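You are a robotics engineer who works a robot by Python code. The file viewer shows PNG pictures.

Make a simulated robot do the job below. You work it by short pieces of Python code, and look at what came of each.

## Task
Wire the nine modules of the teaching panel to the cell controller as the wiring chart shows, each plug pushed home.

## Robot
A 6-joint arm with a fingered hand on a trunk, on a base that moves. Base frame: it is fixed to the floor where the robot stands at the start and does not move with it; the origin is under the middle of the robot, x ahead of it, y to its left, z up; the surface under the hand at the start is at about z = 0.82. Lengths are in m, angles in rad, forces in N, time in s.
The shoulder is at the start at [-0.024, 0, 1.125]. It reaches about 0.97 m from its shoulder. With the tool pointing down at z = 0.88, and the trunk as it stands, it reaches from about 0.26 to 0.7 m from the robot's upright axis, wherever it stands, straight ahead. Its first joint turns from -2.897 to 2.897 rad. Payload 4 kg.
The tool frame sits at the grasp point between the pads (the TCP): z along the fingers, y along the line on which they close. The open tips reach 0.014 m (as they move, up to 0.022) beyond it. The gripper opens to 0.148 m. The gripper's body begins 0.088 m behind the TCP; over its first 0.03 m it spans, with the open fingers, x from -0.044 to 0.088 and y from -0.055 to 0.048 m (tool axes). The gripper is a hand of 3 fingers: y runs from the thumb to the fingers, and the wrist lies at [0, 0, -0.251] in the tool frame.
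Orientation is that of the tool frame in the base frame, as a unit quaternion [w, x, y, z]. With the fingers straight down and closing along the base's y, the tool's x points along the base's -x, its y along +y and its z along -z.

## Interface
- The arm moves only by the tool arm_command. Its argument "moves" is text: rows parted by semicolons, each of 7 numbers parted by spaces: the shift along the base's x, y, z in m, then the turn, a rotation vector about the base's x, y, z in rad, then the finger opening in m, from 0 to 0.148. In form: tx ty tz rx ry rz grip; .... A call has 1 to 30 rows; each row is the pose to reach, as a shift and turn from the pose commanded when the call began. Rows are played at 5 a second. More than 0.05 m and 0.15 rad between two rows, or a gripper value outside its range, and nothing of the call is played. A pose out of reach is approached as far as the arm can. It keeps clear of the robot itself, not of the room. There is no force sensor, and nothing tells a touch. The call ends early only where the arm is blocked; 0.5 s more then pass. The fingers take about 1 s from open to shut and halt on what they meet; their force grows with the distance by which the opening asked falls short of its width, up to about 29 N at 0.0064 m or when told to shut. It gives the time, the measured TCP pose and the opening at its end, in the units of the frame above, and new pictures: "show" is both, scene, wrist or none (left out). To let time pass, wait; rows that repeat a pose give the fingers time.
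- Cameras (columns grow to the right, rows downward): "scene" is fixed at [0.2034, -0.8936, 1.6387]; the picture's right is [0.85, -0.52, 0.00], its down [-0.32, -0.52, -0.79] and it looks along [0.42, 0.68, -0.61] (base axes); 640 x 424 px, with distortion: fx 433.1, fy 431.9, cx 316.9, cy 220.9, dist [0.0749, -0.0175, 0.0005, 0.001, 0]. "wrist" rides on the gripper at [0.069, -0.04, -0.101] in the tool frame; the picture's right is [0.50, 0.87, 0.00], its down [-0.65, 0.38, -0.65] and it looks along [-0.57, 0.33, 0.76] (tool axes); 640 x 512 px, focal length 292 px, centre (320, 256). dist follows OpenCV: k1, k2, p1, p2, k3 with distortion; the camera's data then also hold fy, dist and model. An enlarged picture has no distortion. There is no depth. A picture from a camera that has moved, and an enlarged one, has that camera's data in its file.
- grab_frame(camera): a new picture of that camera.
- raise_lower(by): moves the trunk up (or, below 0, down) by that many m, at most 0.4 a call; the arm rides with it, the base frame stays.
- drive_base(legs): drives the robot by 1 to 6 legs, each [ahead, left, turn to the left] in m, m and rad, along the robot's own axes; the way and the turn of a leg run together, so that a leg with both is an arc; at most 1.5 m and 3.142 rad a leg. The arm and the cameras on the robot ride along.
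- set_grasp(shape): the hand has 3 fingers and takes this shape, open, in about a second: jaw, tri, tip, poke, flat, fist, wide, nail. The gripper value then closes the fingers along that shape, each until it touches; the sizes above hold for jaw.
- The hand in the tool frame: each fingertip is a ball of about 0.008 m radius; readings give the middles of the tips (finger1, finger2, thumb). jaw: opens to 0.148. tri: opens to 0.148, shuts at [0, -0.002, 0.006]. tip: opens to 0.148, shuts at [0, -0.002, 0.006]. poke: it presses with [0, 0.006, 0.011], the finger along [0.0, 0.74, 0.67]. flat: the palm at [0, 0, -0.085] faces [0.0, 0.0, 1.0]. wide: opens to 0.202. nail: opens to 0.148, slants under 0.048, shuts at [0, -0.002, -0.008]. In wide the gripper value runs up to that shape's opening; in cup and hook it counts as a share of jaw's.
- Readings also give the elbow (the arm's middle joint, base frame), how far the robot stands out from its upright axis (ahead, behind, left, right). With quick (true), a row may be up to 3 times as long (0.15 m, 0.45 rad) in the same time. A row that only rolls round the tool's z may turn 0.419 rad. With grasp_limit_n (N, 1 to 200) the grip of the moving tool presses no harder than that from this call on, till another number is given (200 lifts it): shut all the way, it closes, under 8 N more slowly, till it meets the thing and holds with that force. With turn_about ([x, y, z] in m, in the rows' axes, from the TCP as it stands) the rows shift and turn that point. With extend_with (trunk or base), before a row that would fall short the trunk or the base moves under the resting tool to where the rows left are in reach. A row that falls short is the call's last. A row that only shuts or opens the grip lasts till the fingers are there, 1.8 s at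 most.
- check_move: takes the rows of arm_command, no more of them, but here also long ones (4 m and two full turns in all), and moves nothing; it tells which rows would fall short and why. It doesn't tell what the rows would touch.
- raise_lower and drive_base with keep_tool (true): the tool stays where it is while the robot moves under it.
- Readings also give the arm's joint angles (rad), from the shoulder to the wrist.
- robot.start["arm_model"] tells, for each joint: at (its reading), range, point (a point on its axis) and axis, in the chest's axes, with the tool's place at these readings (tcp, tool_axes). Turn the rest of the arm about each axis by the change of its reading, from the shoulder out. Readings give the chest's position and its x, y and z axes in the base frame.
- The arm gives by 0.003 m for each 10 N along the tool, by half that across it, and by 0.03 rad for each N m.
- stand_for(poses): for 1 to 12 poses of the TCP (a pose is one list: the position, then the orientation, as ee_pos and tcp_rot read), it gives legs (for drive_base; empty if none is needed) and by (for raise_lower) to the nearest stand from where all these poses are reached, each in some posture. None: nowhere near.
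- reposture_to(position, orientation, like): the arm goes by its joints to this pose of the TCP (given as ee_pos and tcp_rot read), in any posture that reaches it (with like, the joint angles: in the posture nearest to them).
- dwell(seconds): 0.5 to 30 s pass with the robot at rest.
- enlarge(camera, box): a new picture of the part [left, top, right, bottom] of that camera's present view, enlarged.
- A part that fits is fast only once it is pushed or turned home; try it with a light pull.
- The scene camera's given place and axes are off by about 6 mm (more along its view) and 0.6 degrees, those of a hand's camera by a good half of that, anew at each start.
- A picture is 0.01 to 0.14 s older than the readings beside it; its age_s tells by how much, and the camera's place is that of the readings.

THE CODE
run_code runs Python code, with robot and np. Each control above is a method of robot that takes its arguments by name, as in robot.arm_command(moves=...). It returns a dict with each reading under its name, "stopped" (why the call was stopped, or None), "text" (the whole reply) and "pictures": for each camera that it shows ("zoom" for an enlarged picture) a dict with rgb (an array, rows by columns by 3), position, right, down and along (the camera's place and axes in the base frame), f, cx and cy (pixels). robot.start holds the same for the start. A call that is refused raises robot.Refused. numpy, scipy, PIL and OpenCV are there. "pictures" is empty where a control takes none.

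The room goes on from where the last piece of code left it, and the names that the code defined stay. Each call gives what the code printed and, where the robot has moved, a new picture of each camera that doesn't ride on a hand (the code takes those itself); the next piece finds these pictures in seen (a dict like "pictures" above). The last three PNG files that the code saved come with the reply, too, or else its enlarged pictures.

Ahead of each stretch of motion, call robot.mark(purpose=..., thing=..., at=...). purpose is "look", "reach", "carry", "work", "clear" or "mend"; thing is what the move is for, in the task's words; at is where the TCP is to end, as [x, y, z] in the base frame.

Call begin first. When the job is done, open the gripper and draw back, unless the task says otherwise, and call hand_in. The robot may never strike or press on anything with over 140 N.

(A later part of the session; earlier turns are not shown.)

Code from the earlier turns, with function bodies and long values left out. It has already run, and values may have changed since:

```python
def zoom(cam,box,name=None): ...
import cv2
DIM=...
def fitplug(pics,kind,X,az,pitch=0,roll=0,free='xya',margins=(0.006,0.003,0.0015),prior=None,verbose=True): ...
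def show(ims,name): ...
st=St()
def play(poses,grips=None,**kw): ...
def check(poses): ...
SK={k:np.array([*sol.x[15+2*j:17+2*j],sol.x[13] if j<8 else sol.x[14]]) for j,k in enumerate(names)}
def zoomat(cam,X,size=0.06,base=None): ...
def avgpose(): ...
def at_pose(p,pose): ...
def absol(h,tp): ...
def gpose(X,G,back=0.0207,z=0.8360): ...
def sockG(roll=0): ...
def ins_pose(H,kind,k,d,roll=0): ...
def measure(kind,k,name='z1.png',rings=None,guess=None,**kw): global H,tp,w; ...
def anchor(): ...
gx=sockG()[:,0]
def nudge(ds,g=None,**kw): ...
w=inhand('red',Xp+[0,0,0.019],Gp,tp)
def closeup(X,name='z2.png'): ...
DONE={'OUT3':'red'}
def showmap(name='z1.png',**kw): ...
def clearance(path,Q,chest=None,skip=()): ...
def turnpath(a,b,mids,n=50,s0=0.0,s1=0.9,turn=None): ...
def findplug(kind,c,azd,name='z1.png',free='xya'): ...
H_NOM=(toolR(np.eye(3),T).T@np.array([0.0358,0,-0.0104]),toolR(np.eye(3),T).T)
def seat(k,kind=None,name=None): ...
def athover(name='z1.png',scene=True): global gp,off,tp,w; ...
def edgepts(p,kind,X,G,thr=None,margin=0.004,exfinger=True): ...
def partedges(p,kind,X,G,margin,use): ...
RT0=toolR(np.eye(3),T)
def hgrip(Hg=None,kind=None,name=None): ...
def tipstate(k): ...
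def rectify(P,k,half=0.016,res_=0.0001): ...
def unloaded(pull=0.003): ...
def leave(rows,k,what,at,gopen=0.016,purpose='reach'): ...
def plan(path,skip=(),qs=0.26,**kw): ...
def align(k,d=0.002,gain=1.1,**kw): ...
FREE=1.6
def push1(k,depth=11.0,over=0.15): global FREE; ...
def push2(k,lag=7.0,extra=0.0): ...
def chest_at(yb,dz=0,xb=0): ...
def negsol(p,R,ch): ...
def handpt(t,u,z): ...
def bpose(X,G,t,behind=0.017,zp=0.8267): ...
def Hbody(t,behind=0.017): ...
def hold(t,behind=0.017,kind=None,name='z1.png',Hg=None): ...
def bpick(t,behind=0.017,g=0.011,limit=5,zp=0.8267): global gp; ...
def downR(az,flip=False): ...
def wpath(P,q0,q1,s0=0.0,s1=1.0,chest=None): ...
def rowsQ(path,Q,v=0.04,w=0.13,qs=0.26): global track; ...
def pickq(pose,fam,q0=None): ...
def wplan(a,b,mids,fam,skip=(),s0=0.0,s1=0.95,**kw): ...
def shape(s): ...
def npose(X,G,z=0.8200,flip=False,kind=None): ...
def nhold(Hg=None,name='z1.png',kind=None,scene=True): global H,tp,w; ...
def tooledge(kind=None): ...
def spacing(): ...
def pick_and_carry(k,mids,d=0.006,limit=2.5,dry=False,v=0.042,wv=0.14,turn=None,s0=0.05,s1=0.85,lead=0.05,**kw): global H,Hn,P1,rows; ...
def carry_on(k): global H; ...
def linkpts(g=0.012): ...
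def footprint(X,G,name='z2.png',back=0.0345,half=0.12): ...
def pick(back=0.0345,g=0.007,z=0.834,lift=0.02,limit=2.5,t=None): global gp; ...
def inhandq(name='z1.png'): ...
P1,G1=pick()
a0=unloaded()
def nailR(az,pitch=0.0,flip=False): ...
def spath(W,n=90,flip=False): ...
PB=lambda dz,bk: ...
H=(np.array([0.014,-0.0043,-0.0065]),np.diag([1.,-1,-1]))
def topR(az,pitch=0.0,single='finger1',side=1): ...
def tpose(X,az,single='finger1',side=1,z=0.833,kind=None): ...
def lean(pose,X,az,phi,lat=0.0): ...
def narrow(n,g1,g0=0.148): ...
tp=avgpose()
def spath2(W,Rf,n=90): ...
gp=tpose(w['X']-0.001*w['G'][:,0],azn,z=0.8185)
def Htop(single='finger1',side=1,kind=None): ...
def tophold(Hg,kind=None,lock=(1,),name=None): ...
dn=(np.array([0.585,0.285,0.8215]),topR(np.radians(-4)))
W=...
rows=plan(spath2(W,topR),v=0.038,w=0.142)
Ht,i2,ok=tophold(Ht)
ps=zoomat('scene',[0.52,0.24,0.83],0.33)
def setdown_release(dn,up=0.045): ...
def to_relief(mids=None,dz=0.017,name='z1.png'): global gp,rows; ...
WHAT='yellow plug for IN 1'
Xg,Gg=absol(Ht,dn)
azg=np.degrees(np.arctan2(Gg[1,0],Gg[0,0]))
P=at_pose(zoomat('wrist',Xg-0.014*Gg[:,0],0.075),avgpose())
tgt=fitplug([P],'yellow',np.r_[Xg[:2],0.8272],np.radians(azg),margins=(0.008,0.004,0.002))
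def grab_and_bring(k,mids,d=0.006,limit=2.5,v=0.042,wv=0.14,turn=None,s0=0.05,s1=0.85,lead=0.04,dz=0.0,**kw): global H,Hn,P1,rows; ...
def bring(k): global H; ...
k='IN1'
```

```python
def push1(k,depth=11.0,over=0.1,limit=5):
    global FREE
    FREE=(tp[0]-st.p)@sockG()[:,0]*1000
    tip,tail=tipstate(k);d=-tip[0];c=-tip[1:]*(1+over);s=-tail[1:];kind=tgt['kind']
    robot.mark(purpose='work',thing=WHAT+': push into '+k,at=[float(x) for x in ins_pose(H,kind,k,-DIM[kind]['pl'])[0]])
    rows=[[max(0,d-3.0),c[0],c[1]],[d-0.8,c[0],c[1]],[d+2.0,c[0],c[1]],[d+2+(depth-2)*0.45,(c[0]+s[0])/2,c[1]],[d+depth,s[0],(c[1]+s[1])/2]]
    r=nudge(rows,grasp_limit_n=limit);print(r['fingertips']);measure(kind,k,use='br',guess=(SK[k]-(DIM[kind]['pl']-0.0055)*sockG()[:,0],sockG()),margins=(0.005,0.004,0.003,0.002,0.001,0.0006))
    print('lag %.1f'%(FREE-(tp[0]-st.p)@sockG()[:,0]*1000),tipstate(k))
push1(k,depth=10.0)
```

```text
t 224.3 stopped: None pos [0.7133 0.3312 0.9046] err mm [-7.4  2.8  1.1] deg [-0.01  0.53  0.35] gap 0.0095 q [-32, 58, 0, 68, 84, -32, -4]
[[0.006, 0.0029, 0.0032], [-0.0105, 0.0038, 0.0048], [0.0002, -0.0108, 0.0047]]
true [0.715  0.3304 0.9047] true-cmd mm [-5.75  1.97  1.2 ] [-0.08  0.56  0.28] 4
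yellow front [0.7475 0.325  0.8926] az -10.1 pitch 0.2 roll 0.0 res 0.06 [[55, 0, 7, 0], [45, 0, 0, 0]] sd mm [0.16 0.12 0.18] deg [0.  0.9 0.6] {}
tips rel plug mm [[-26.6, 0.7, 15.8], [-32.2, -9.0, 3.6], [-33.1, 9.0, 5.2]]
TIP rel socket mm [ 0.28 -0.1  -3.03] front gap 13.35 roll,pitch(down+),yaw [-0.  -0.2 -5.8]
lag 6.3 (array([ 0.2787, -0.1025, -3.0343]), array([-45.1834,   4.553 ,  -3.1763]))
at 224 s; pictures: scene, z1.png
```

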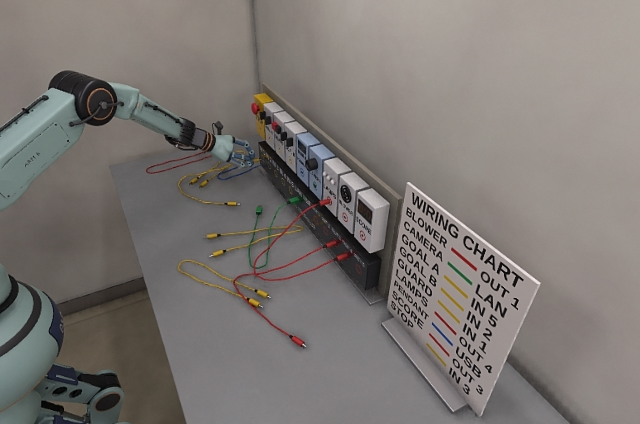

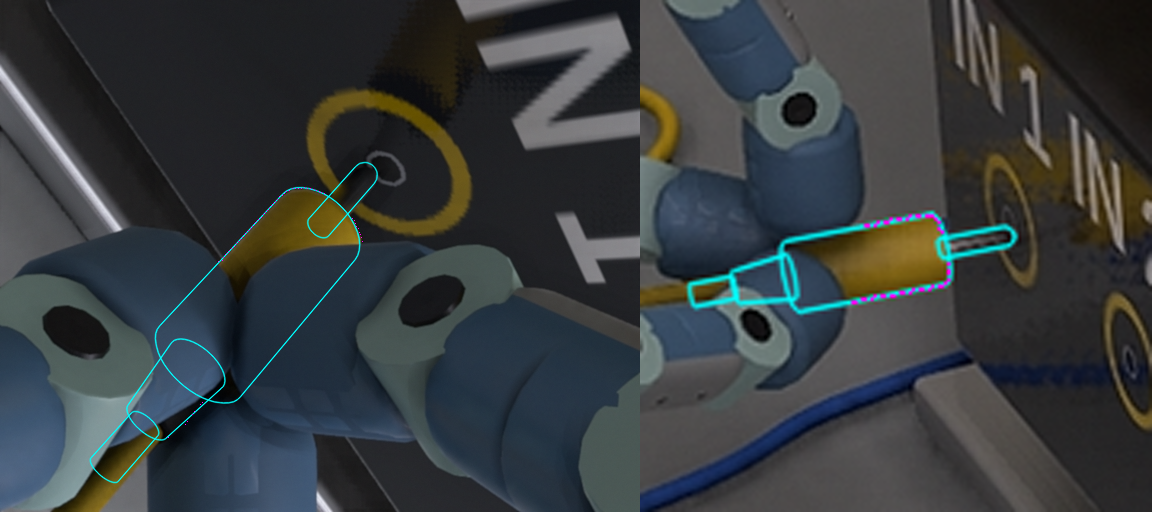

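```python
robot.mark(purpose='mend',thing=WHAT+': the pin missed the hole, ease back',at=[float(x) for x in st.p-0.01*gx+[0,0,0.003]])
r=nudge([[-6,0,0],[-10,0,1.5],[-10.5,0,3]],grasp_limit_n=2.5);print(r['fingertips'])
if inhandq('z2.png'):
    e=measure('yellow',k,margins=(0.005,0.004,0.003,0.002,0.001,0.0006),use='bpr');anchor();print(tipstate(k))
```

```text
t 225.3 stopped: None pos [0.7099 0.3298 0.9056] err mm [-0.3  0.6 -0.9] deg [0.09 0.31 0.28] gap 0.0067 q [-33, 57, 0, 70, 82, -33, -2]
[[0.0074, 0.0034, 0.0046], [-0.0091, 0.0077, 0.0059], [-0.0001, -0.0108, 0.0061]]
front in hand mm [ 35.   -0.3 -12.3] pitch up -5.1 yaw -0.6 [64, 34, 13, 0] pair [ 2.3 -1.  -7.3] top [8.3 0.8 4.2] spacing 20.6
true [0.7117 0.329  0.9075] true-cmd mm [ 1.44 -0.23  1.04] [-0.12  0.25  0.1 ] 5
yellow front [0.7473 0.3256 0.8943] az -3.3 pitch -3.7 roll 0.2 res 0.08 [[62, 36, 16, 0], [47, 27, 1, 0]] sd mm [0.09 0.06 0.07] deg [0.  0.4 0.3] {}
tips rel plug mm [[-28.4, 2.0, 15.6], [-33.7, -9.9, 4.5], [-33.9, 10.6, 3.1]]
TIP rel socket mm [ 0.05  2.02 -2.26] front gap 13.62 roll,pitch(down+),yaw [0.2 3.7 0.9]
(array([ 0.0469,  2.0161, -2.2618]), array([-45.554 ,   1.2833,   0.6559]))
at 225 s; pictures: scene, z2.png, z1.png
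```

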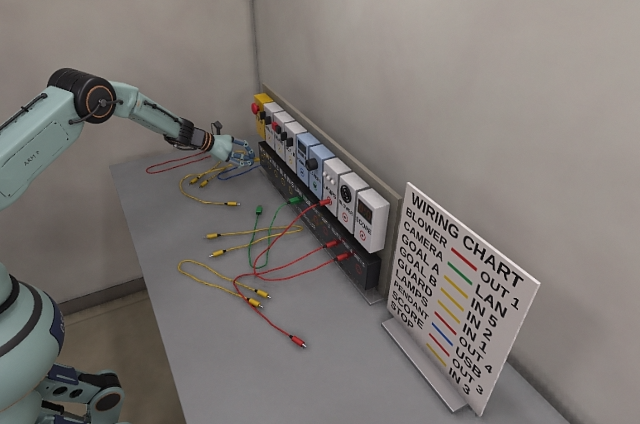

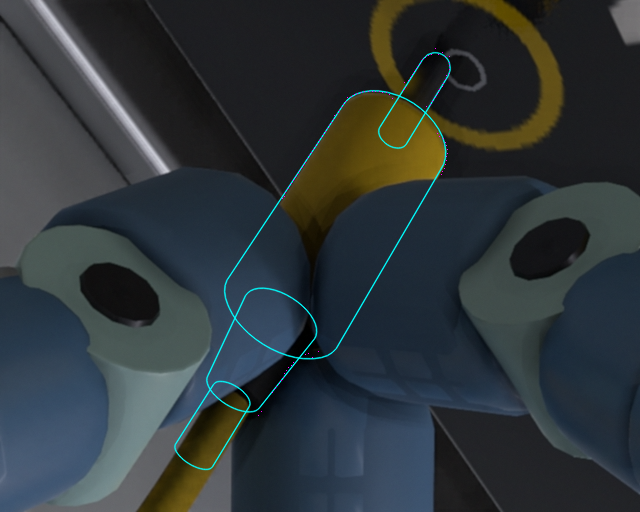

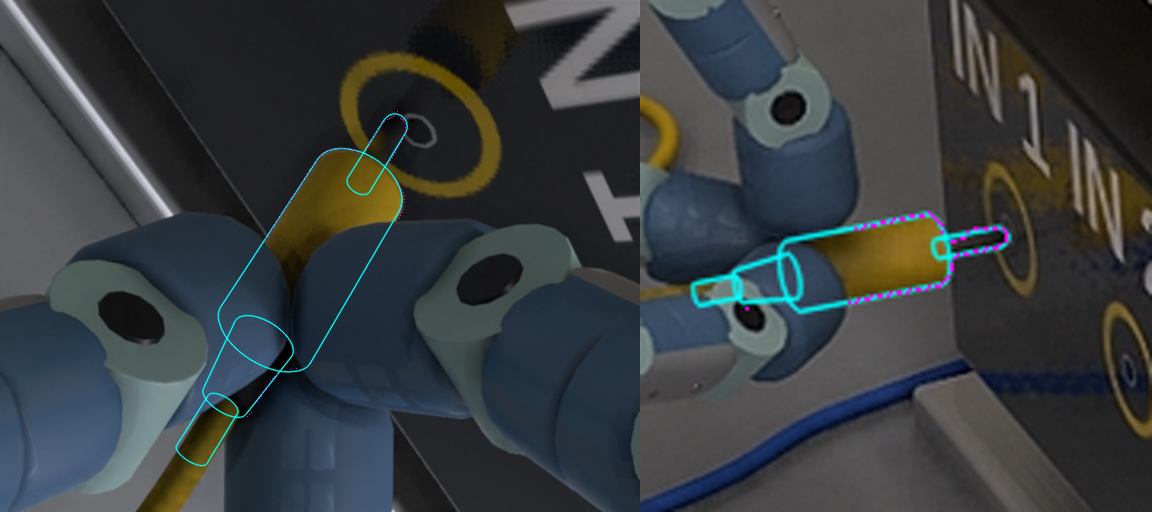

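```python
FREE=(tp[0]-st.p)@gx*1000
robot.mark(purpose='work',thing=WHAT+': push into '+k,at=[float(x) for x in ins_pose(H,'yellow',k,-0.0137)[0]])
r=nudge([[-1.8,-1.6,1.8],[-1.2,-2.1,2.4],[1.0,-2.1,2.4],[3.5,-2.0,2.2]]);print(r['fingertips'])
measure('yellow',k,use='br',guess=(SK[k]-0.012*gx,sockG()),margins=(0.005,0.004,0.003,0.002,0.001,0.0006));print('lag %.1f'%(FREE-(tp[0]-st.p)@gx*1000),tipstate(k))
```

```text
t 226.4 stopped: None pos [0.7133 0.3273 0.9084] err mm [-0.3  0.4 -0.3] deg [0.09 0.31 0.28] gap 0.0077 q [-32, 57, 0, 69, 83, -32, -3]
[[0.01, 0.0061, 0.0065], [-0.0098, 0.0043, 0.0061], [-0.0004, -0.0113, 0.0064]]
true [0.7152 0.3268 0.9099] true-cmd mm [ 1.61 -0.11  1.23] [-0.12  0.27  0.12] 5
yellow front [0.7496 0.3267 0.9013] az 20.2 pitch 30.1 roll -6.7 res 0.31 [[21, 0, 0, 0], [0, 0, 0, 0]] sd mm [ 4.11 10.6  16.7 ] deg [  0.  142.9  89.3] {}
tips rel plug mm [[-11.2, 4.1, 24.0], [-29.8, 1.5, 17.5], [-22.9, 18.3, 15.6]]
TIP rel socket mm [-0.65  7.98 12.52] front gap 11.44 roll,pitch(down+),yaw [ -0.  -31.   22.1]
lag -0.2 (array([-0.6523,  7.9823, 12.522 ]), array([-36.6491,  -8.3638, -10.4023]))
at 226 s; pictures: scene, z1.png
```

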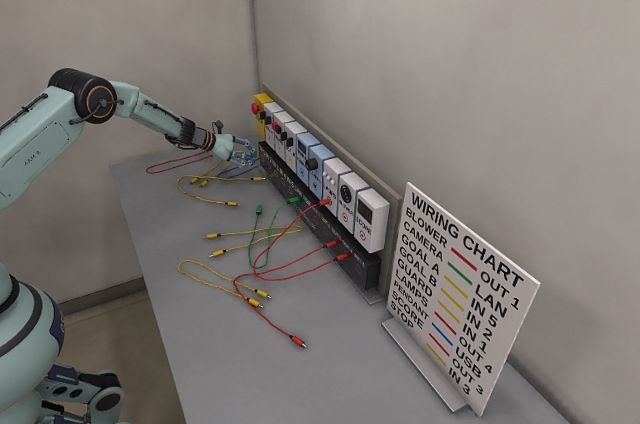

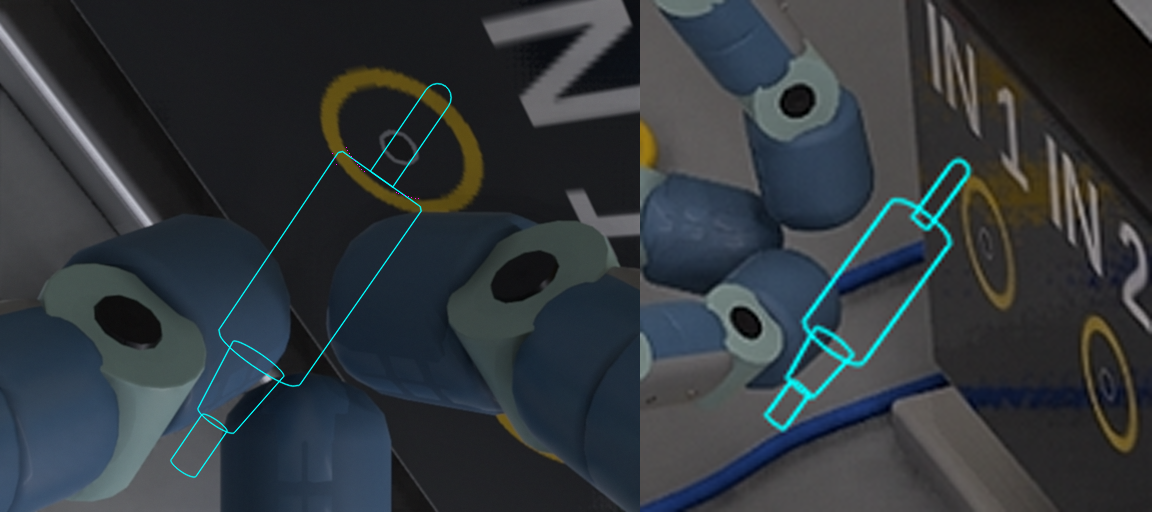

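```python
showmap('z1.png',y0=0.0,y1=0.65,x0=0.28,x1=0.9,res=0.0007,boxes=([0,0,640,424],[130,130,311,250],[200,140,306,210]))
ps=zoomat('scene',[0.70,0.29,0.83],0.16);c=zoom('wrist',[0,0,640,512]);show([cv2.resize(ps['rgb'],(773,512)),c['rgb']],'z2.png')
```

```text
at 226 s; pictures: z1.png, z2.png
```

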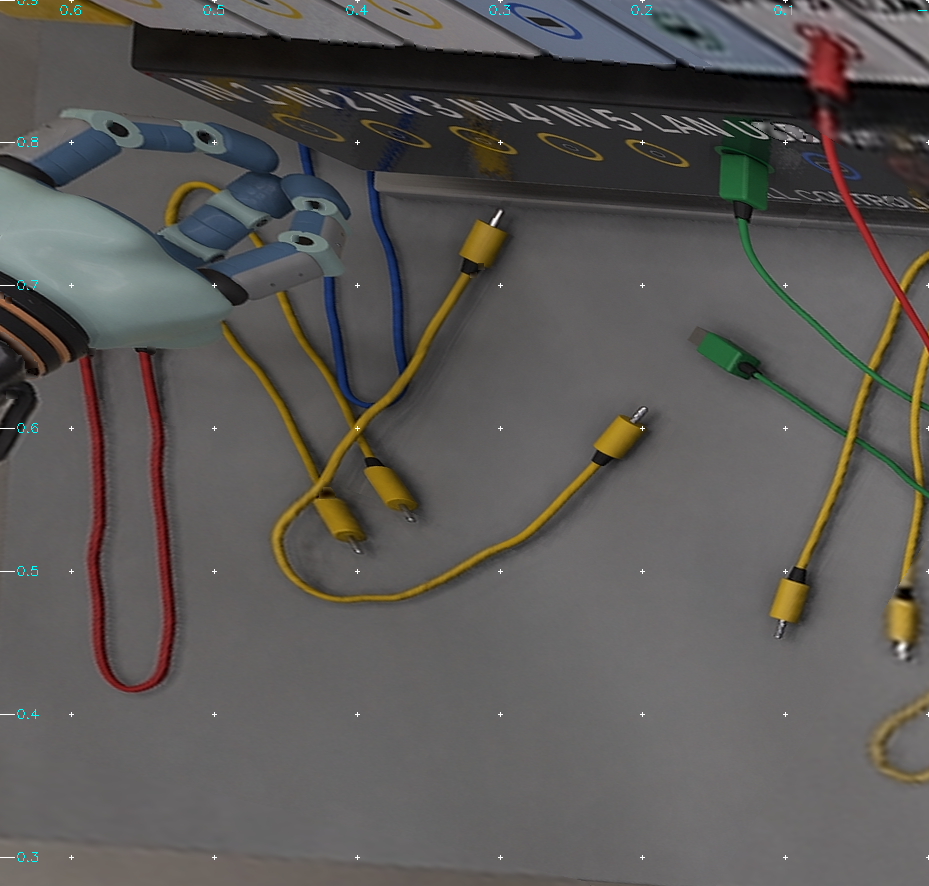

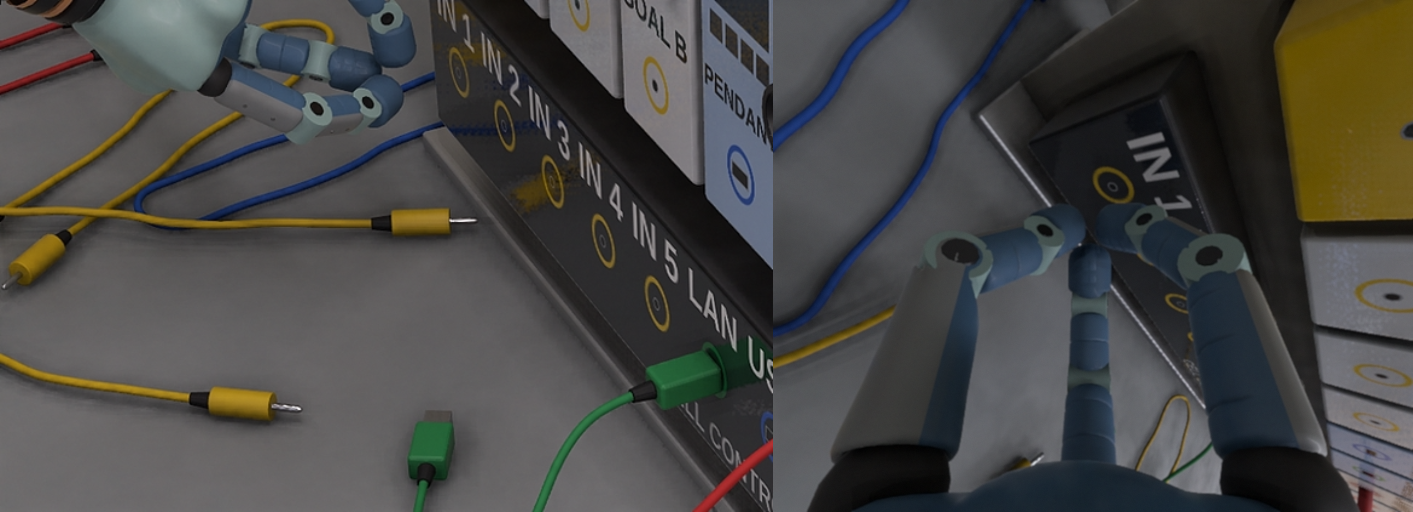

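```python
tgt=findplug('yellow',[0.727,0.308],-28,name='z3.png')
gp=gpose(tgt['X'],tgt['G'],back=0.0345,z=0.834);hov=(gp[0]+[0,0,0.016],gp[1])
a=(st.p,st.R);rows=plan(turnpath(a,hov,[(a[0]+hov[0])/2+[-0.012,0,0.005]],s0=0.0,s1=0.9))
robot.mark(purpose='mend',thing=WHAT+': pick it up again after it slipped',at=[float(x) for x in gp[0]])
r=play(rows,[0.016]*len(rows));print(r['fingertips']);athover();footprint(w['X'],w['G']);None
```

```text
yellow front [0.7422 0.3055 0.8273] az -27.4 pitch 0.0 roll 0.0 res 0.10 [[75, 0, 20, 0]] sd mm [0.11 0.19 0.01] deg [0.  0.  0.4] {}
q start [-33, 57, 0, 69, 82, -33, -2] end [-37, 76, 0, 39, 107, -55, -13] min|q6| 33 limit margin 37 ikerr 0.0000
clear {'panel': (0.024, 'tips', 0.0), 'table': (0.043, 'palm', 1.0)}
5 rows
t 227.9 stopped: None pos [0.7115 0.3208 0.85  ] err mm [-0.  -0.6  0. ] deg [-0.05  0.19 -0.05] gap 0.0166 q [-36, 76, 0, 38, 107, -55, -14]
[[0.0141, 0.008, 0.0056], [-0.0143, 0.0078, 0.0059], [0.0002, -0.0156, 0.0066]]
yellow front [0.7398 0.306  0.8273] az -28.2 pitch -0.0 roll -0.0 res 0.03 [[117, 0, 19, 0]] sd mm [0.12 0.07 0.01] deg [0.  0.  0.2] {}
yellow front [0.742  0.3054 0.8273] az -28.6 pitch -0.0 roll 0.0 res 0.10 [[66, 0, 0, 0]] sd mm [0.12 0.27 0.01] deg [0.  0.  1.1] {}
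yellow front [0.7417 0.3054 0.8273] az -28.2 pitch -0.0 roll -0.0 res 0.02 [[117, 0, 19, 0]] sd mm [0.11 0.07 0.01] deg [0.  0.  0.2] {}
true-cmd [ 1.6 -0.2  0.9]
tips rel plug mm [[-18.8, 0.8, 34.0], [-32.3, -13.5, 13.4], [-31.5, 14.1, 13.6]]
at 228 s; pictures: scene, z3.png, z1.png, z2.png
```

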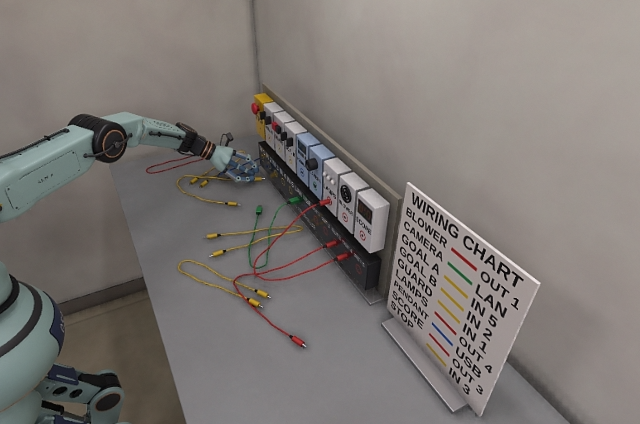

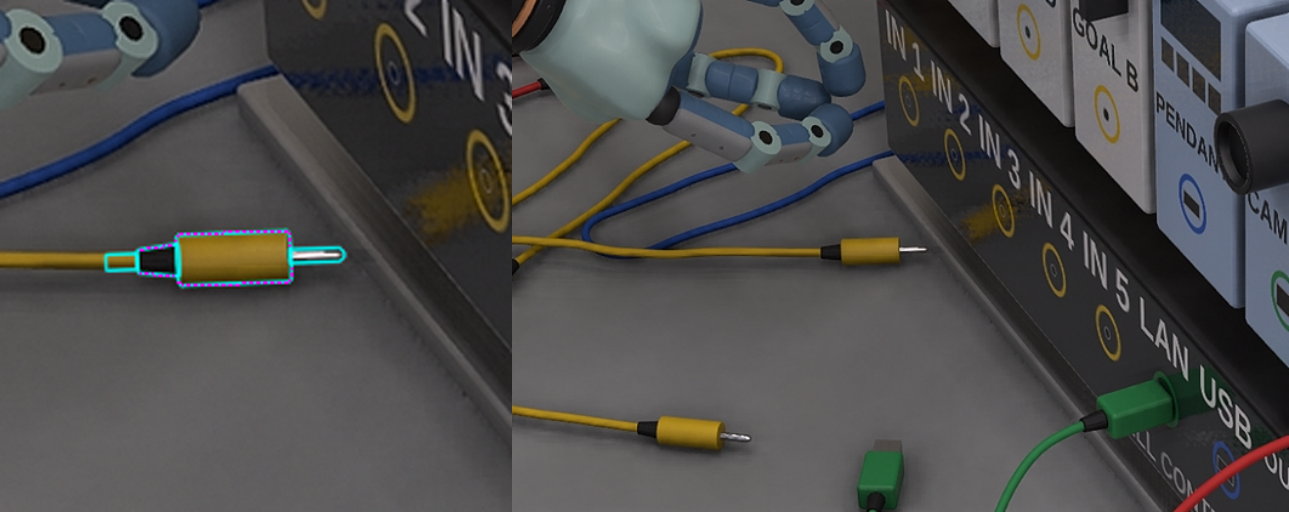

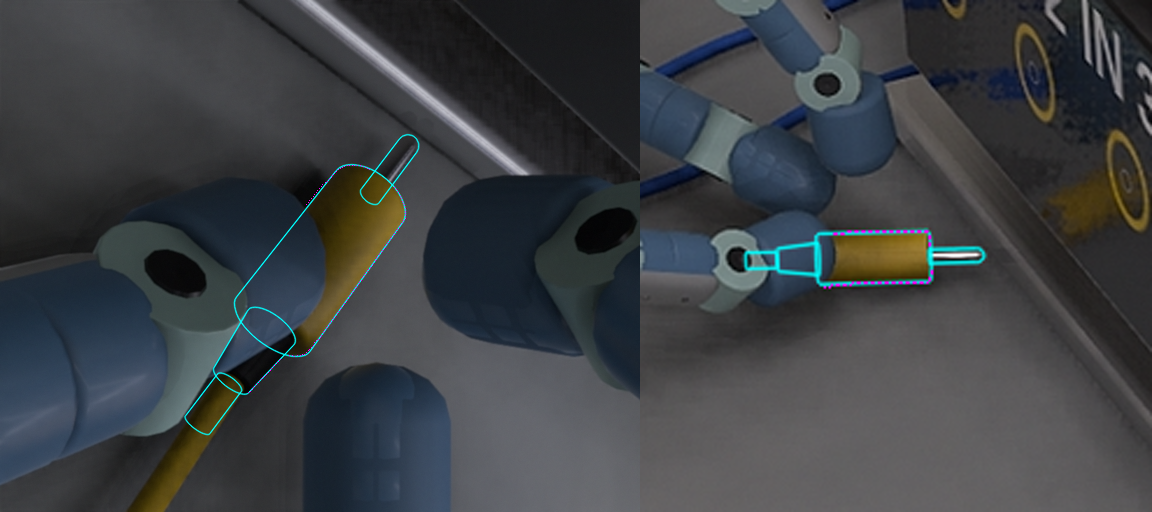

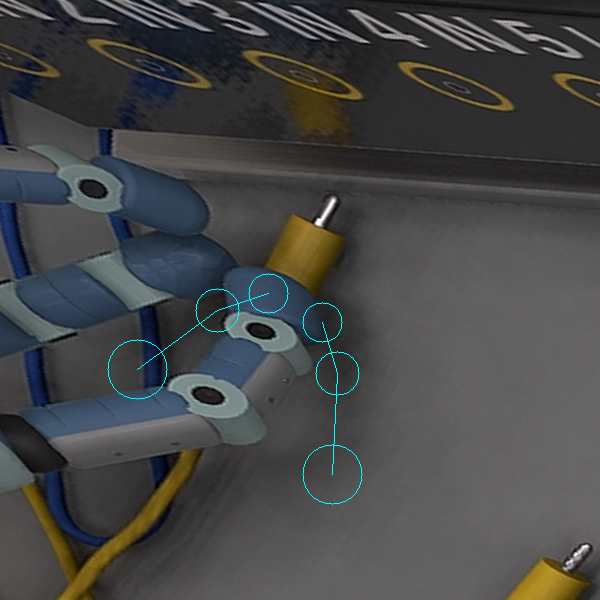

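```python
def grab_and_bring(k,mids,d=0.006,limit=2.5,v=0.042,wv=0.14,turn=None,s0=0.05,s1=0.85,lead=0.04,dyz=(0,0),pause=True,up=0.03,**kw):
    global H,rows,Hn,P1
    kind=tgt['kind'];kw.setdefault('back',0.0345+DIM[kind]['L']-0.028)
    P1,G1=pick(**kw);Hn=(H_NOM[0]+RT0.T@np.array([DIM[kind]['L']-0.028+(0.0007 if 'w' in DIM[kind] else 0),0,0]),H_NOM[1])
    e_=ins_pose(Hn,kind,k,d);e_=(e_[0]+sockG()@np.array([0,dyz[0],dyz[1]]),e_[1])
    path=turnpath(P1[-1],e_,[P1[-1][0]+[0,0,up]]+[np.array(m) for m in mids]+[e_[0]-lead*sockG()[:,0]+[0,0,0.003]],s0=s0,s1=s1,turn=turn,n=60)
    rows=plan(path,v=v,w=wv);c_=check(P1[-1:]+rows).split('\n')[0];print(c_)
    tipd=min(-(p_+R_@(Hn[0]+DIM[kind]['pl']*Hn[1][:,0])-SK[k])@gx for p_,R_ in path);print('pin to face min %.1f mm'%(tipd*1000))
    if 'every row' not in c_ or tipd<0.003: return
    play(P1[:6],G1[:6],grasp_limit_n=limit);print(st.r['fingertips'],'spacing %.1f'%spacing())
    if st.r['finger_gap']>0.012 or spacing()>21.2:
        inhandq('z1.png');print('PINCH DOUBTFUL, not carried');return
    return bring(k,pause)
def bring(k,pause=True):
    global H
    robot.mark(purpose='carry',thing=WHAT,at=[float(x) for x in rows[-1][0]])
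    if pause:
        play(P1[6:])
        if not inhandq('z2.png'): print('NOT IN HAND');return
        r=play(rows)
    else: r=play(P1[6:]+rows)
    if not inhandq('z2.png'): print('LOST');return
    H=Hn;e=measure(tgt['kind'],k,margins=(0.005,0.004,0.003,0.002,0.001,0.0006),use='bpr');anchor();print(tipstate(k));return e
def enter(k,depth=6.0,over=0.05):
    global FREE
    FREE=(tp[0]-st.p)@sockG()[:,0]*1000
    tip,tail=tipstate(k);d=-tip[0];c=-tip[1:]*(1+over);s=-tail[1:];kind=tgt['kind']
    robot.mark(purpose='work',thing=WHAT+': push into '+k,at=[float(x) for x in ins_pose(H,kind,k,-DIM[kind]['pl'])[0]])
    rows=[[max(0,d-3.0),c[0],c[1]],[d-0.8,c[0],c[1]],[d+2.2,c[0],c[1]],[d+depth,0.7*c[0]+0.3*s[0],c[1]]]
    r=nudge(rows);print(r['fingertips']);measure(kind,k,use='br',guess=(SK[k]-(DIM[kind]['pl']-0.003)*sockG()[:,0],sockG()),margins=(0.005,0.004,0.003,0.002,0.001,0.0006))
    print('lag %.1f'%(FREE-(tp[0]-st.p)@sockG()[:,0]*1000),tipstate(k))
e=grab_and_bring(k,[[0.700,0.324,0.89]],lead=0.012,dyz=(0.0015,-0.002),pause=False,up=0.01,d=0.0065)
```

```text
q start [-37, 76, 0, 39, 107, -56, -13] end [-33, 57, 0, 71, 81, -33, 0] min|q6| 33 limit margin 37 ikerr 0.0000
clear {'panel': (0.028, 'tips', 0.05), 'table': (0.047, 'palm', 0.0)}
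5 rows
every row is in reach
pin to face min 5.7 mm
t 229.2 stopped: None pos [0.7099 0.3227 0.8363] err mm [0.3 0.8 2.3] deg [0.09 0.01 0.4 ] gap 0.0086 q [-37, 79, 0, 36, 107, -56, -13]
[[0.0075, 0.004, 0.0048], [-0.0096, 0.0063, 0.0049], [0.0006, -0.0097, 0.0046]] spacing 19.0
t 231.1 stopped: None pos [0.7057 0.3291 0.9044] err mm [0.7 0.7 0.3] deg [ 0.03 -0.07 -0.21] gap 0.0082 q [-33, 57, 0, 71, 81, -33, 0]
front in hand mm [35.1 -0.4 -9.7] pitch up 4.7 yaw 3.0 [73, 42, 4, 0] pair [ 1.3 -0.4 -7.4] top [8.1 0.3 4.1] spacing 19.7
true [0.7071 0.3286 0.9055] true-cmd mm [2.1  0.23 1.41] [-0.06 -0.03 -0.08] 4
yellow front [0.7431 0.3243 0.8939] az -5.9 pitch -2.5 roll -0.1 res 0.06 [[71, 36, 8, 0], [43, 22, 0, 0]] sd mm [0.1  0.06 0.07] deg [0.  0.4 0.3] {}
tips rel plug mm [[-28.8, 1.1, 14.4], [-34.9, -9.7, 3.0], [-35.1, 10.1, 2.3]]
TIP rel socket mm [-4.09 -0.12 -2.33] front gap 17.77 roll,pitch(down+),yaw [-0.1  2.5 -1.7]
(array([-4.0863, -0.1223, -2.3335]), array([-49.7241,   1.1944,  -0.3466]))
at 231 s; pictures: scene, z2.png, z1.png
```

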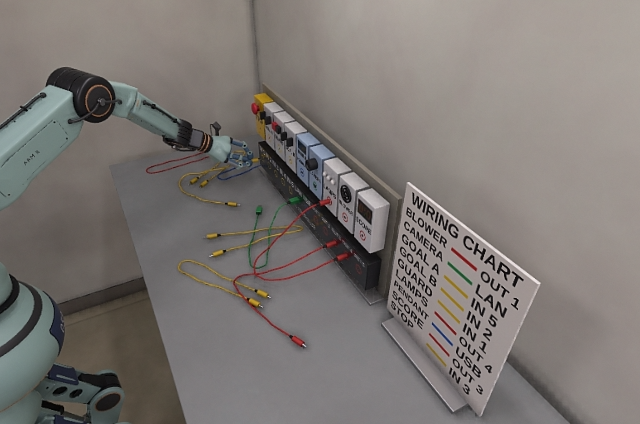

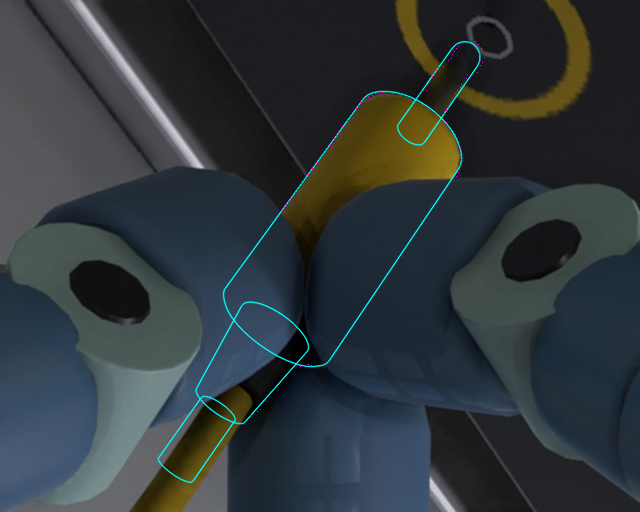

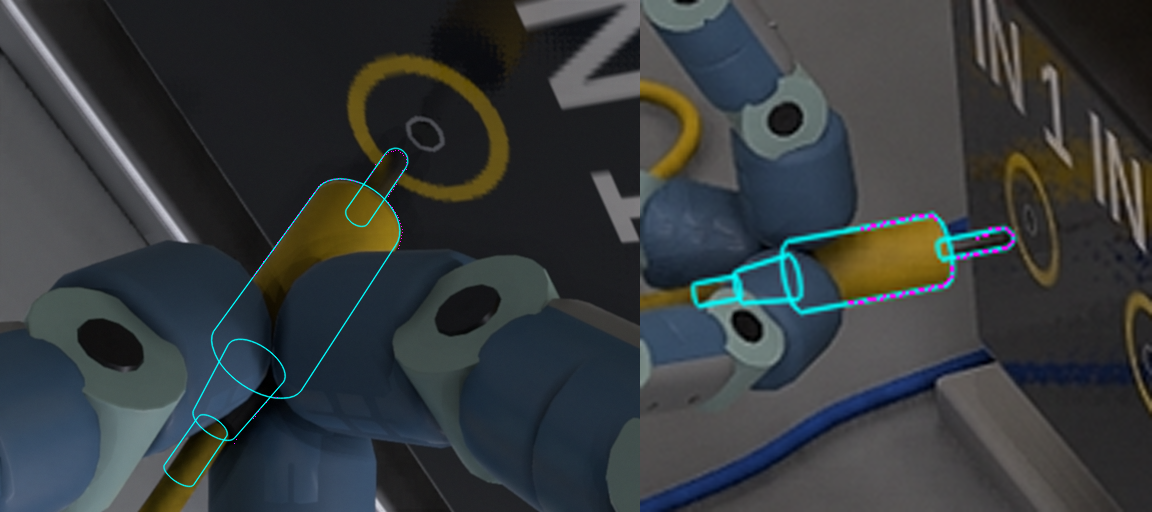

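```python
enter(k,depth=6.0,over=0.2)
```

```text
t 232.3 stopped: None pos [0.714  0.3282 0.9079] err mm [-1.1  0.8  1. ] deg [-0.05  0.05 -0.13] gap 0.0083 q [-33, 58, 0, 69, 83, -32, -2]
[[0.007, 0.0037, 0.0044], [-0.0093, 0.0052, 0.005], [-0.0001, -0.011, 0.0056]]
true [0.7153 0.3277 0.9084] true-cmd mm [0.22 0.35 1.55] [-0.08  0.01 -0.1 ] 5
yellow front [0.7507 0.3238 0.8962] az -5.1 pitch -2.5 roll -0.0 res 0.04 [[64, 0, 12, 0], [47, 0, 0, 0]] sd mm [0.12 0.1  0.13] deg [0.  0.7 0.5] {}
tips rel plug mm [[-28.2, 1.2, 15.1], [-34.6, -8.3, 3.4], [-34.4, 10.3, 3.0]]
TIP rel socket mm [ 3.57  0.08 -0.1 ] front gap 10.12 roll,pitch(down+),yaw [ 0.   2.5 -0.8]
lag 1.9 (array([ 3.5665,  0.0766, -0.0955]), array([-42.0843,   0.7455,   1.9179]))
at 232 s; pictures: scene, z1.png
```

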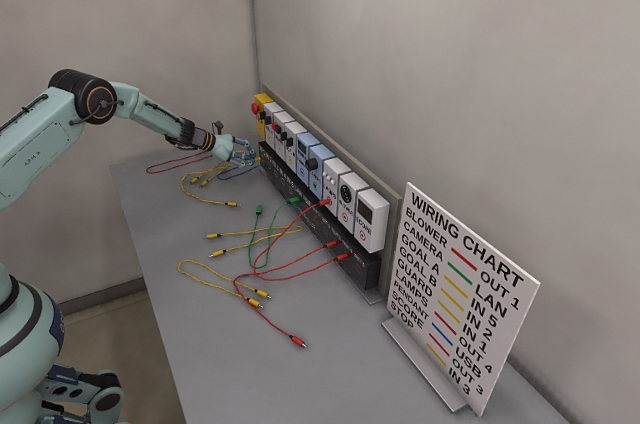

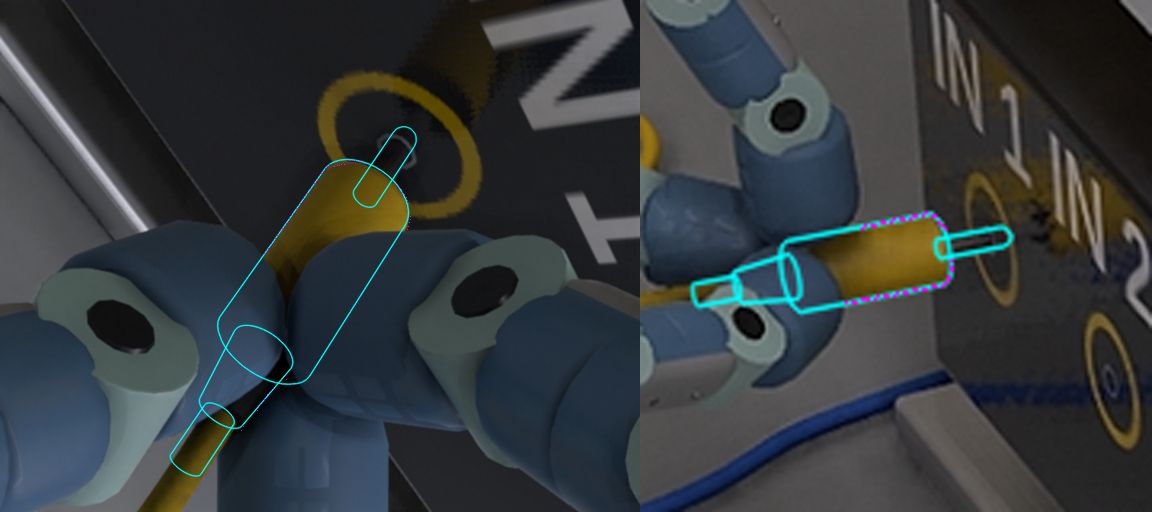

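```python
def home(k,lag=7.5,extra=1.2,limit=5,frac=1.0):
    kind=tgt['kind'];tip,tail=tipstate(k);s=-tail[1:];rem=DIM[kind]['pl']*1000+0.3-tip[0];now=FREE-(tp[0]-st.p)@sockG()[:,0]*1000
    dl=max(0,lag-now);tot=(rem+dl+extra)*frac;yb=st.r['robot x, y, heading'][1];side=-0.9*(SK[k][1]-yb+0.1)*dl*frac
    print('advance',round(tot,1),'tail',np.round(s,1),'side',round(side,1))
    fs=(0.22,0.5,0.78,1.0) if tot>12 else (0.4,0.78,1.0)
    r=nudge([[tot*f_,s[0]*min(1,f_*1.6)+side*min(1,f_*1.3),s[1]*min(1,f_*1.5)] for f_ in fs],grasp_limit_n=limit);print(r['fingertips'])
    measure(kind,k,use='br',guess=(SK[k]-(1-frac)*rem*0.001*gx,sockG()),margins=(0.004,0.003,0.002,0.001,0.0006));closeup(SK[k])
    print('lag %.1f'%(FREE-(tp[0]-st.p)@sockG()[:,0]*1000),tipstate(k))
home(k)
```

```text
advance 17.2 tail [-0.7 -1.9] side -2.1
t 233.6 stopped: None pos [0.7254 0.3257 0.9068] err mm [-6.7  2.5  1.9] deg [0.19 0.28 0.08] gap 0.0082 q [-32, 59, 0, 65, 86, -31, -6]
[[0.0054, 0.0029, 0.0042], [-0.0104, 0.0046, 0.0042], [0.0002, -0.0097, 0.0047]]
true [0.7278 0.3256 0.9072] true-cmd mm [-4.27  2.38  2.3 ] [0.02 0.25 0.01] 6
yellow front [0.7614 0.3227 0.8957] az -3.9 pitch 0.8 roll -0.0 res 0.09 [[59, 0, 7, 0], [34, 0, 0, 0]] sd mm [0.21 0.13 0.18] deg [0.  1.  0.7] {}
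tips rel plug mm [[-26.6, 0.7, 14.6], [-34.0, -8.6, 4.1], [-32.3, 9.1, 5.4]]
TIP rel socket mm [14.33  0.12  0.26] front gap -0.63 roll,pitch(down+),yaw [-0.  -0.8  0.4]
lag 6.5 (array([14.3258,  0.117 ,  0.2596]), array([-31.3691,  -0.1632,  -0.3602]))
at 234 s; pictures: scene, z1.png, z2.png
```

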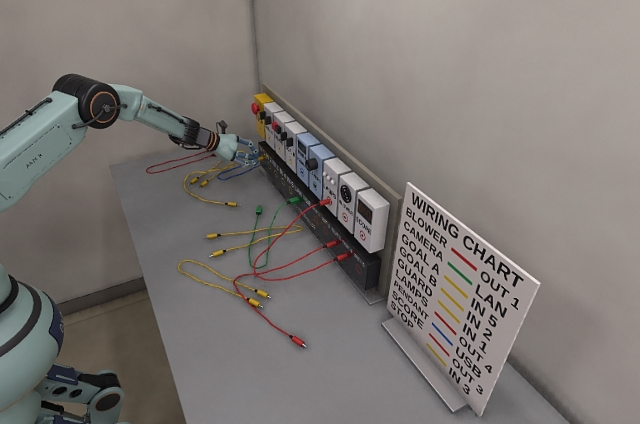

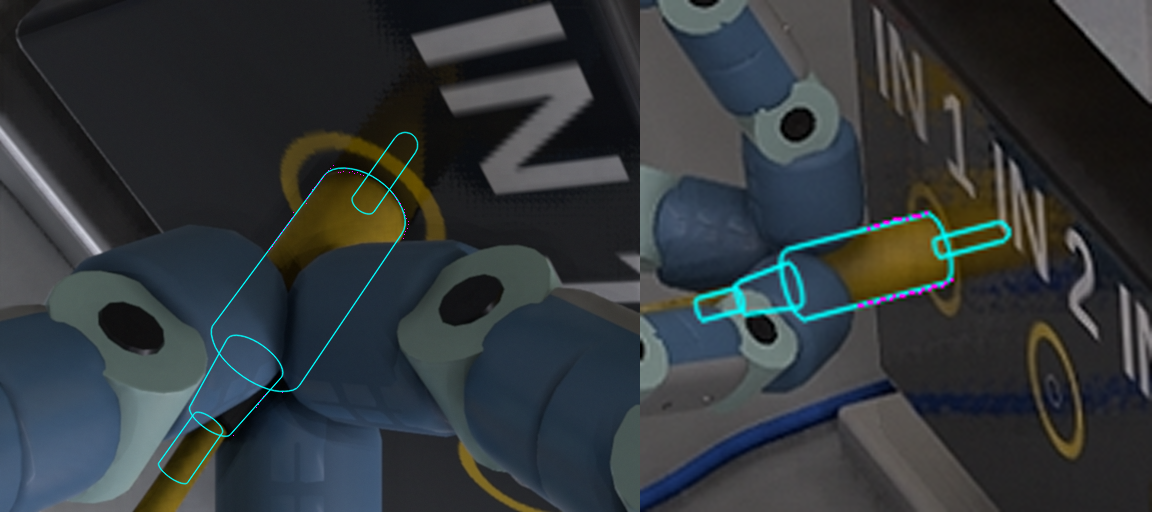

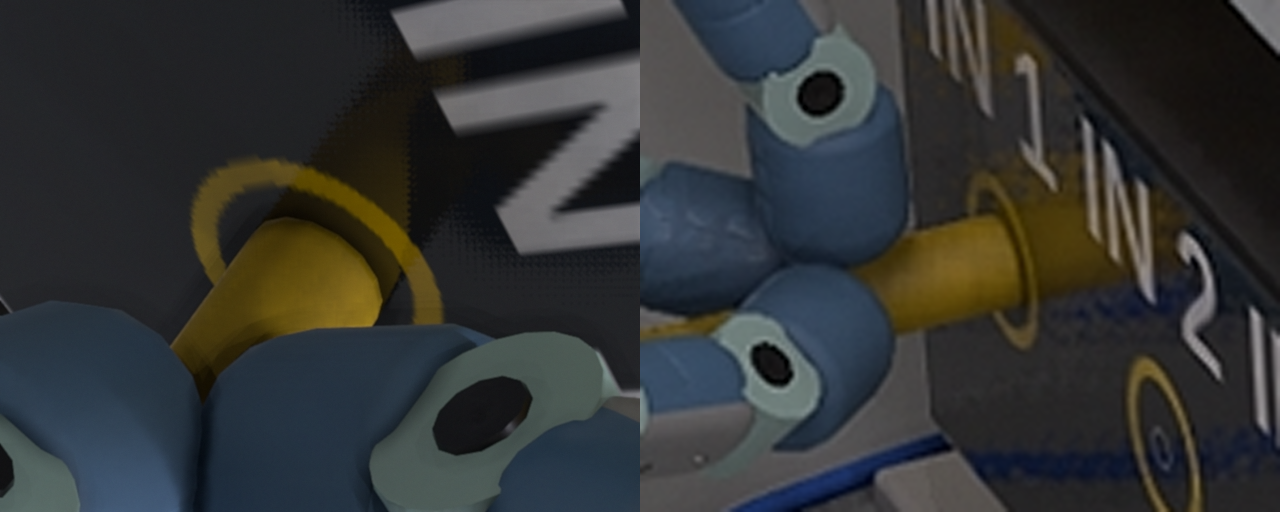

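```python
DONE['IN1']='yellow'
def unloaded(pull=0.003):
    d=tp[0]-st.p;G=sockG();l=G.T@d
    lag=FREE*0.001-l[0];yb=st.r['robot x, y, heading'][1]
    return (st.p-(lag+pull+0.0005)*gx+0.9*(st.p[1]-yb+0.1)*lag*G[:,1],st.R)
def next_relief(kprev,mids,dz=0.017,turn=None,go=True,s0=0.15,s1=0.85):
    global gp,a0,rows
    gp=gpose(tgt['X'],tgt['G'],back=0.0345+DIM[tgt['kind']]['L']-0.028,z=0.834);hov=(gp[0]+[0,0,dz],gp[1]);a0=unloaded()
    rows=plan(turnpath(a0,hov,[a0[0]-0.05*gx+[0,0,0.02]]+[np.array(m) for m in mids]+[hov[0]+[0,0,0.05]],s0=s0,s1=s1,turn=turn),skip=[kprev]);c_=check([a0]+rows).split('\n')[0];print(c_)
    if not go or 'every row' not in c_: return
    leave(rows,kprev,WHAT,gp[0]);im=seat(kprev);athover();show([cv2.resize(footprint(w['X'],w['G'],name=None),(512,512)),im],'z2.png')
WHAT='yellow plug for GUARD'
tgt=findplug('yellow',[0.59,0.213],-38,name='z3.png')
next_relief('IN1',[[0.60,0.29,0.95]])
```

```text
yellow front [0.6036 0.2053 0.8273] az -41.6 pitch -0.0 roll -0.0 res 0.09 [[82, 0, 18, 0]] sd mm [0.13 0.18 0.01] deg [0.  0.  0.4] {}
q start [-32, 59, 0, 66, 84, -32, -4] end [-38, 58, 0, 82, 100, -61, 20] min|q6| 32 limit margin 53 ikerr 0.0000
clear {'panel': (0.015, 'tips', 0.0), 'board': (0.055, 'tips', 0.0), 'table': (0.044, 'palm', 1.0)}
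9 rows
every row is in reach
t 234.5 stopped: None pos [0.7231 0.3264 0.9061] err mm [ 0.8 -0.1  1.2] deg [ 0.12 -0.04 -0.16] gap 0.0061 q [-32, 59, 0, 67, 84, -32, -4]
t 237.4 stopped: None pos [0.5783 0.2297 0.8491] err mm [ 0.5  1.5 -1.9] deg [-0.11  0.22 -0.07] gap 0.0163 q [-39, 58, 0, 82, 100, -61, 19]
IN1 front gap mm -0.26 [69, 0, 17, 0]
yellow front [0.6026 0.2042 0.8273] az -42.3 pitch -0.0 roll 0.0 res 0.03 [[122, 0, 19, 0]] sd mm [0.09 0.06 0.01] deg [0.  0.  0.2] {}
yellow front [0.6035 0.2052 0.8273] az -42.4 pitch -0.0 roll -0.0 res 0.09 [[81, 0, 0, 0]] sd mm [0.12 0.17 0.01] deg [0.  0.  0.6] {}
yellow front [0.6033 0.205  0.8273] az -42.3 pitch -0.0 roll 0.0 res 0.03 [[121, 0, 19, 0]] sd mm [0.09 0.06 0.01] deg [0.  0.  0.2] {}
true-cmd [ 0.7  1.1 -0.7]
tips rel plug mm [[-20.6, 1.3, 33.1], [-34.1, -13.0, 13.3], [-34.3, 15.1, 13.1]]
at 237 s; pictures: scene, z3.png, z1.png, z2.png
```

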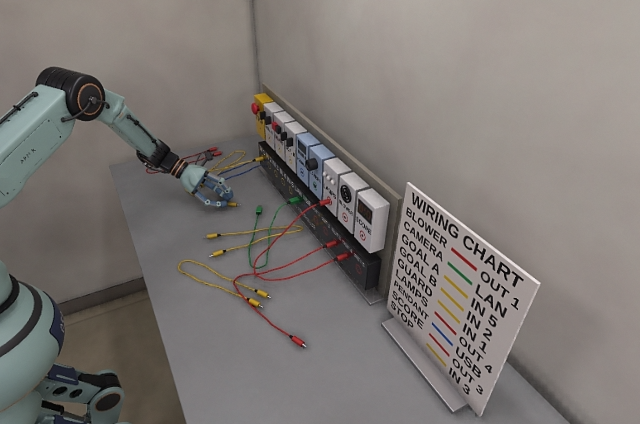

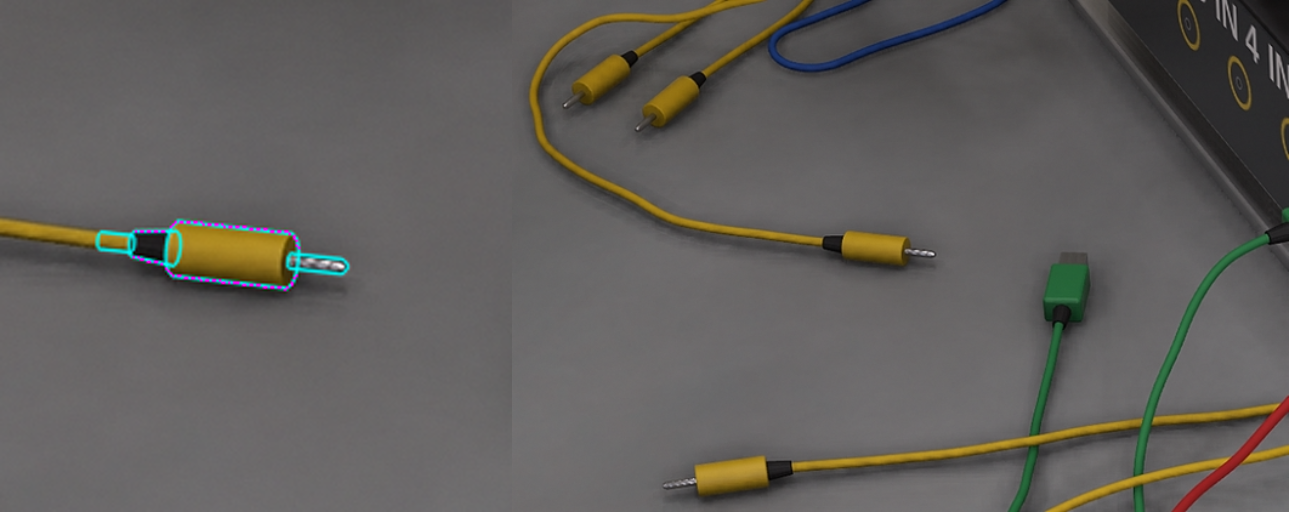

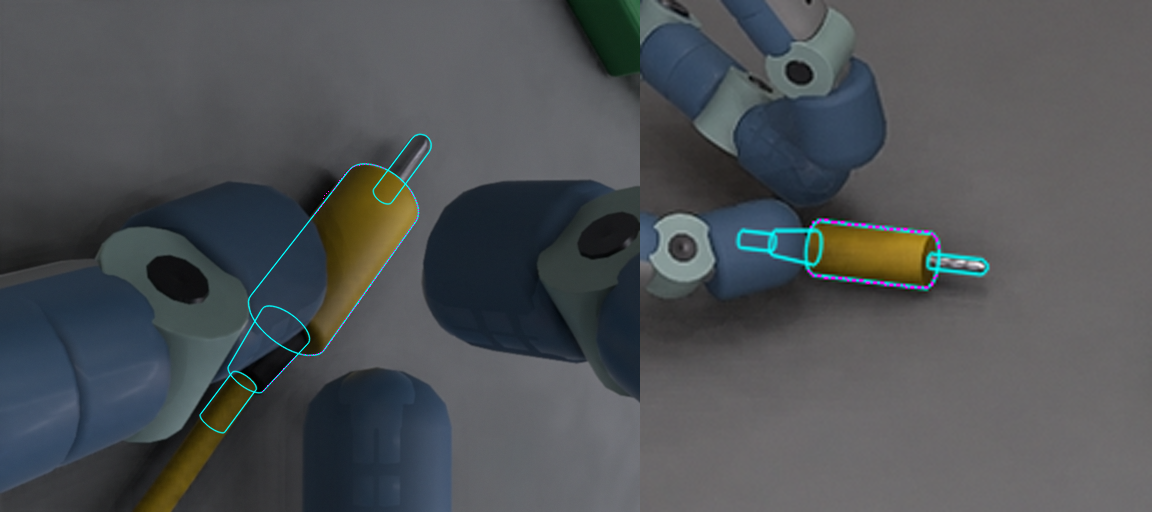

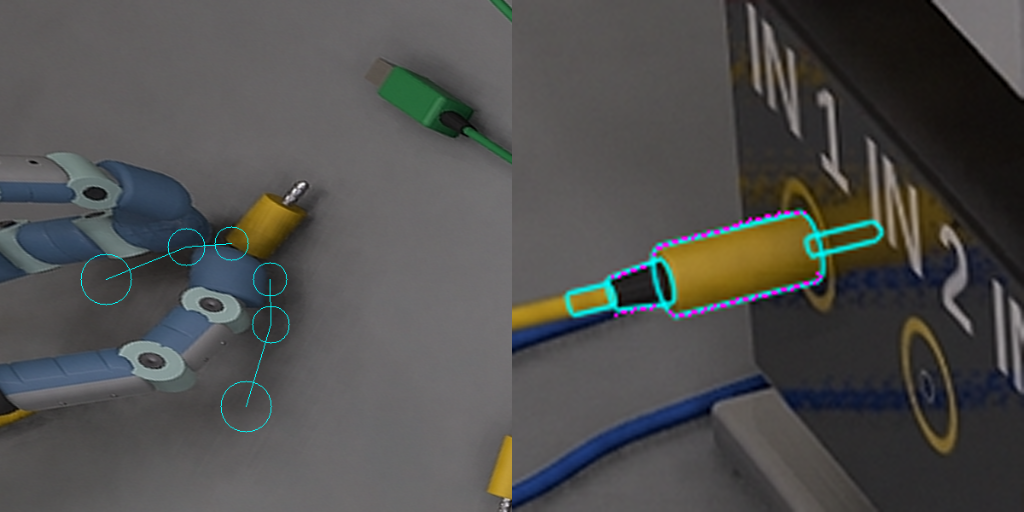

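```python
for kk in['GUARD','GOALA','GOALB','STOP','CAMERA','PENDANT','SCORE','BLOWER']:
    e_=ins_pose(H_NOM,'yellow',kk,-0.0137-0.002);q=pickq(e_,-1);print(kk,end=' ');clearance([e_,e_],[q,q],skip=[kk])
k='GUARD';e=grab_and_bring(k,[[0.58,0.225,0.99]],dyz=(0.0,-0.004),pause=True)
```

```text
GUARD clear {'panel': (0.01, 'tips', 0.0), 'board': (0.05, 'tips', 0.0), 'knobs': (0.001, 'knuckle', 0.0)}
GOALA clear {'panel': (0.01, 'tips', 0.0), 'board': (0.05, 'tips', 0.0), 'knobs': (0.001, 'knuckle', 0.0)}
GOALB clear {'panel': (0.01, 'tips', 0.0), 'board': (0.05, 'tips', 0.0), 'knobs': (0.001, 'knuckle', 0.0)}
STOP clear {'panel': (0.01, 'tips', 0.0), 'board': (0.05, 'tips', 0.0), 'knobs': (0.001, 'knuckle', 0.0)}
CAMERA clear {'panel': (0.01, 'tips', 0.0), 'board': (0.05, 'tips', 0.0), 'knobs': (-0.005, 'knuckle', 0.0), 'plugs': (0.035, 'knuckle', 0.0)}
PENDANT clear {'panel': (0.01, 'tips', 0.0), 'board': (0.05, 'tips', 0.0), 'knobs': (0.031, 'knuckle', 1.0)}
SCORE clear {'panel': (0.01, 'tips', 0.0), 'board': (0.05, 'tips', 0.0)}
BLOWER clear {'panel': (0.01, 'tips', 0.0), 'board': (0.05, 'tips', 0.0), 'plugs': (0.035, 'knuckle', 0.0)}
q start [-39, 58, 0, 82, 101, -61, 20] end [-21, 35, 0, 94, 66, -24, 9] min|q6| 24 limit margin 45 ikerr 0.0000
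clear {'panel': (0.032, 'tips', 1.0), 'knobs': (0.022, 'knuckle', 1.0), 'table': (0.047, 'palm', 0.0)}
8 rows
every row is in reach
pin to face min 6.0 mm
t 238.8 stopped: None pos [0.5769 0.2286 0.836 ] err mm [-0.2  1.5  2. ] deg [-0.07  0.07  0.18] gap 0.0123 q [-38, 60, 0, 81, 100, -61, 21]
[[0.0105, 0.0061, 0.0038], [-0.0097, 0.0071, 0.0052], [0.0, -0.0109, 0.0048]] spacing 20.5
front in hand mm [32.6  0.3 -7.3] pitch up -1.1 yaw -1.4 [73, 33, 15, 0] pair [ 1.3 -0.8 -7.1] top [ 9.9 -0.   7.9] spacing 20.5
PINCH DOUBTFUL, not carried
at 239 s; pictures: scene, z1.png
```

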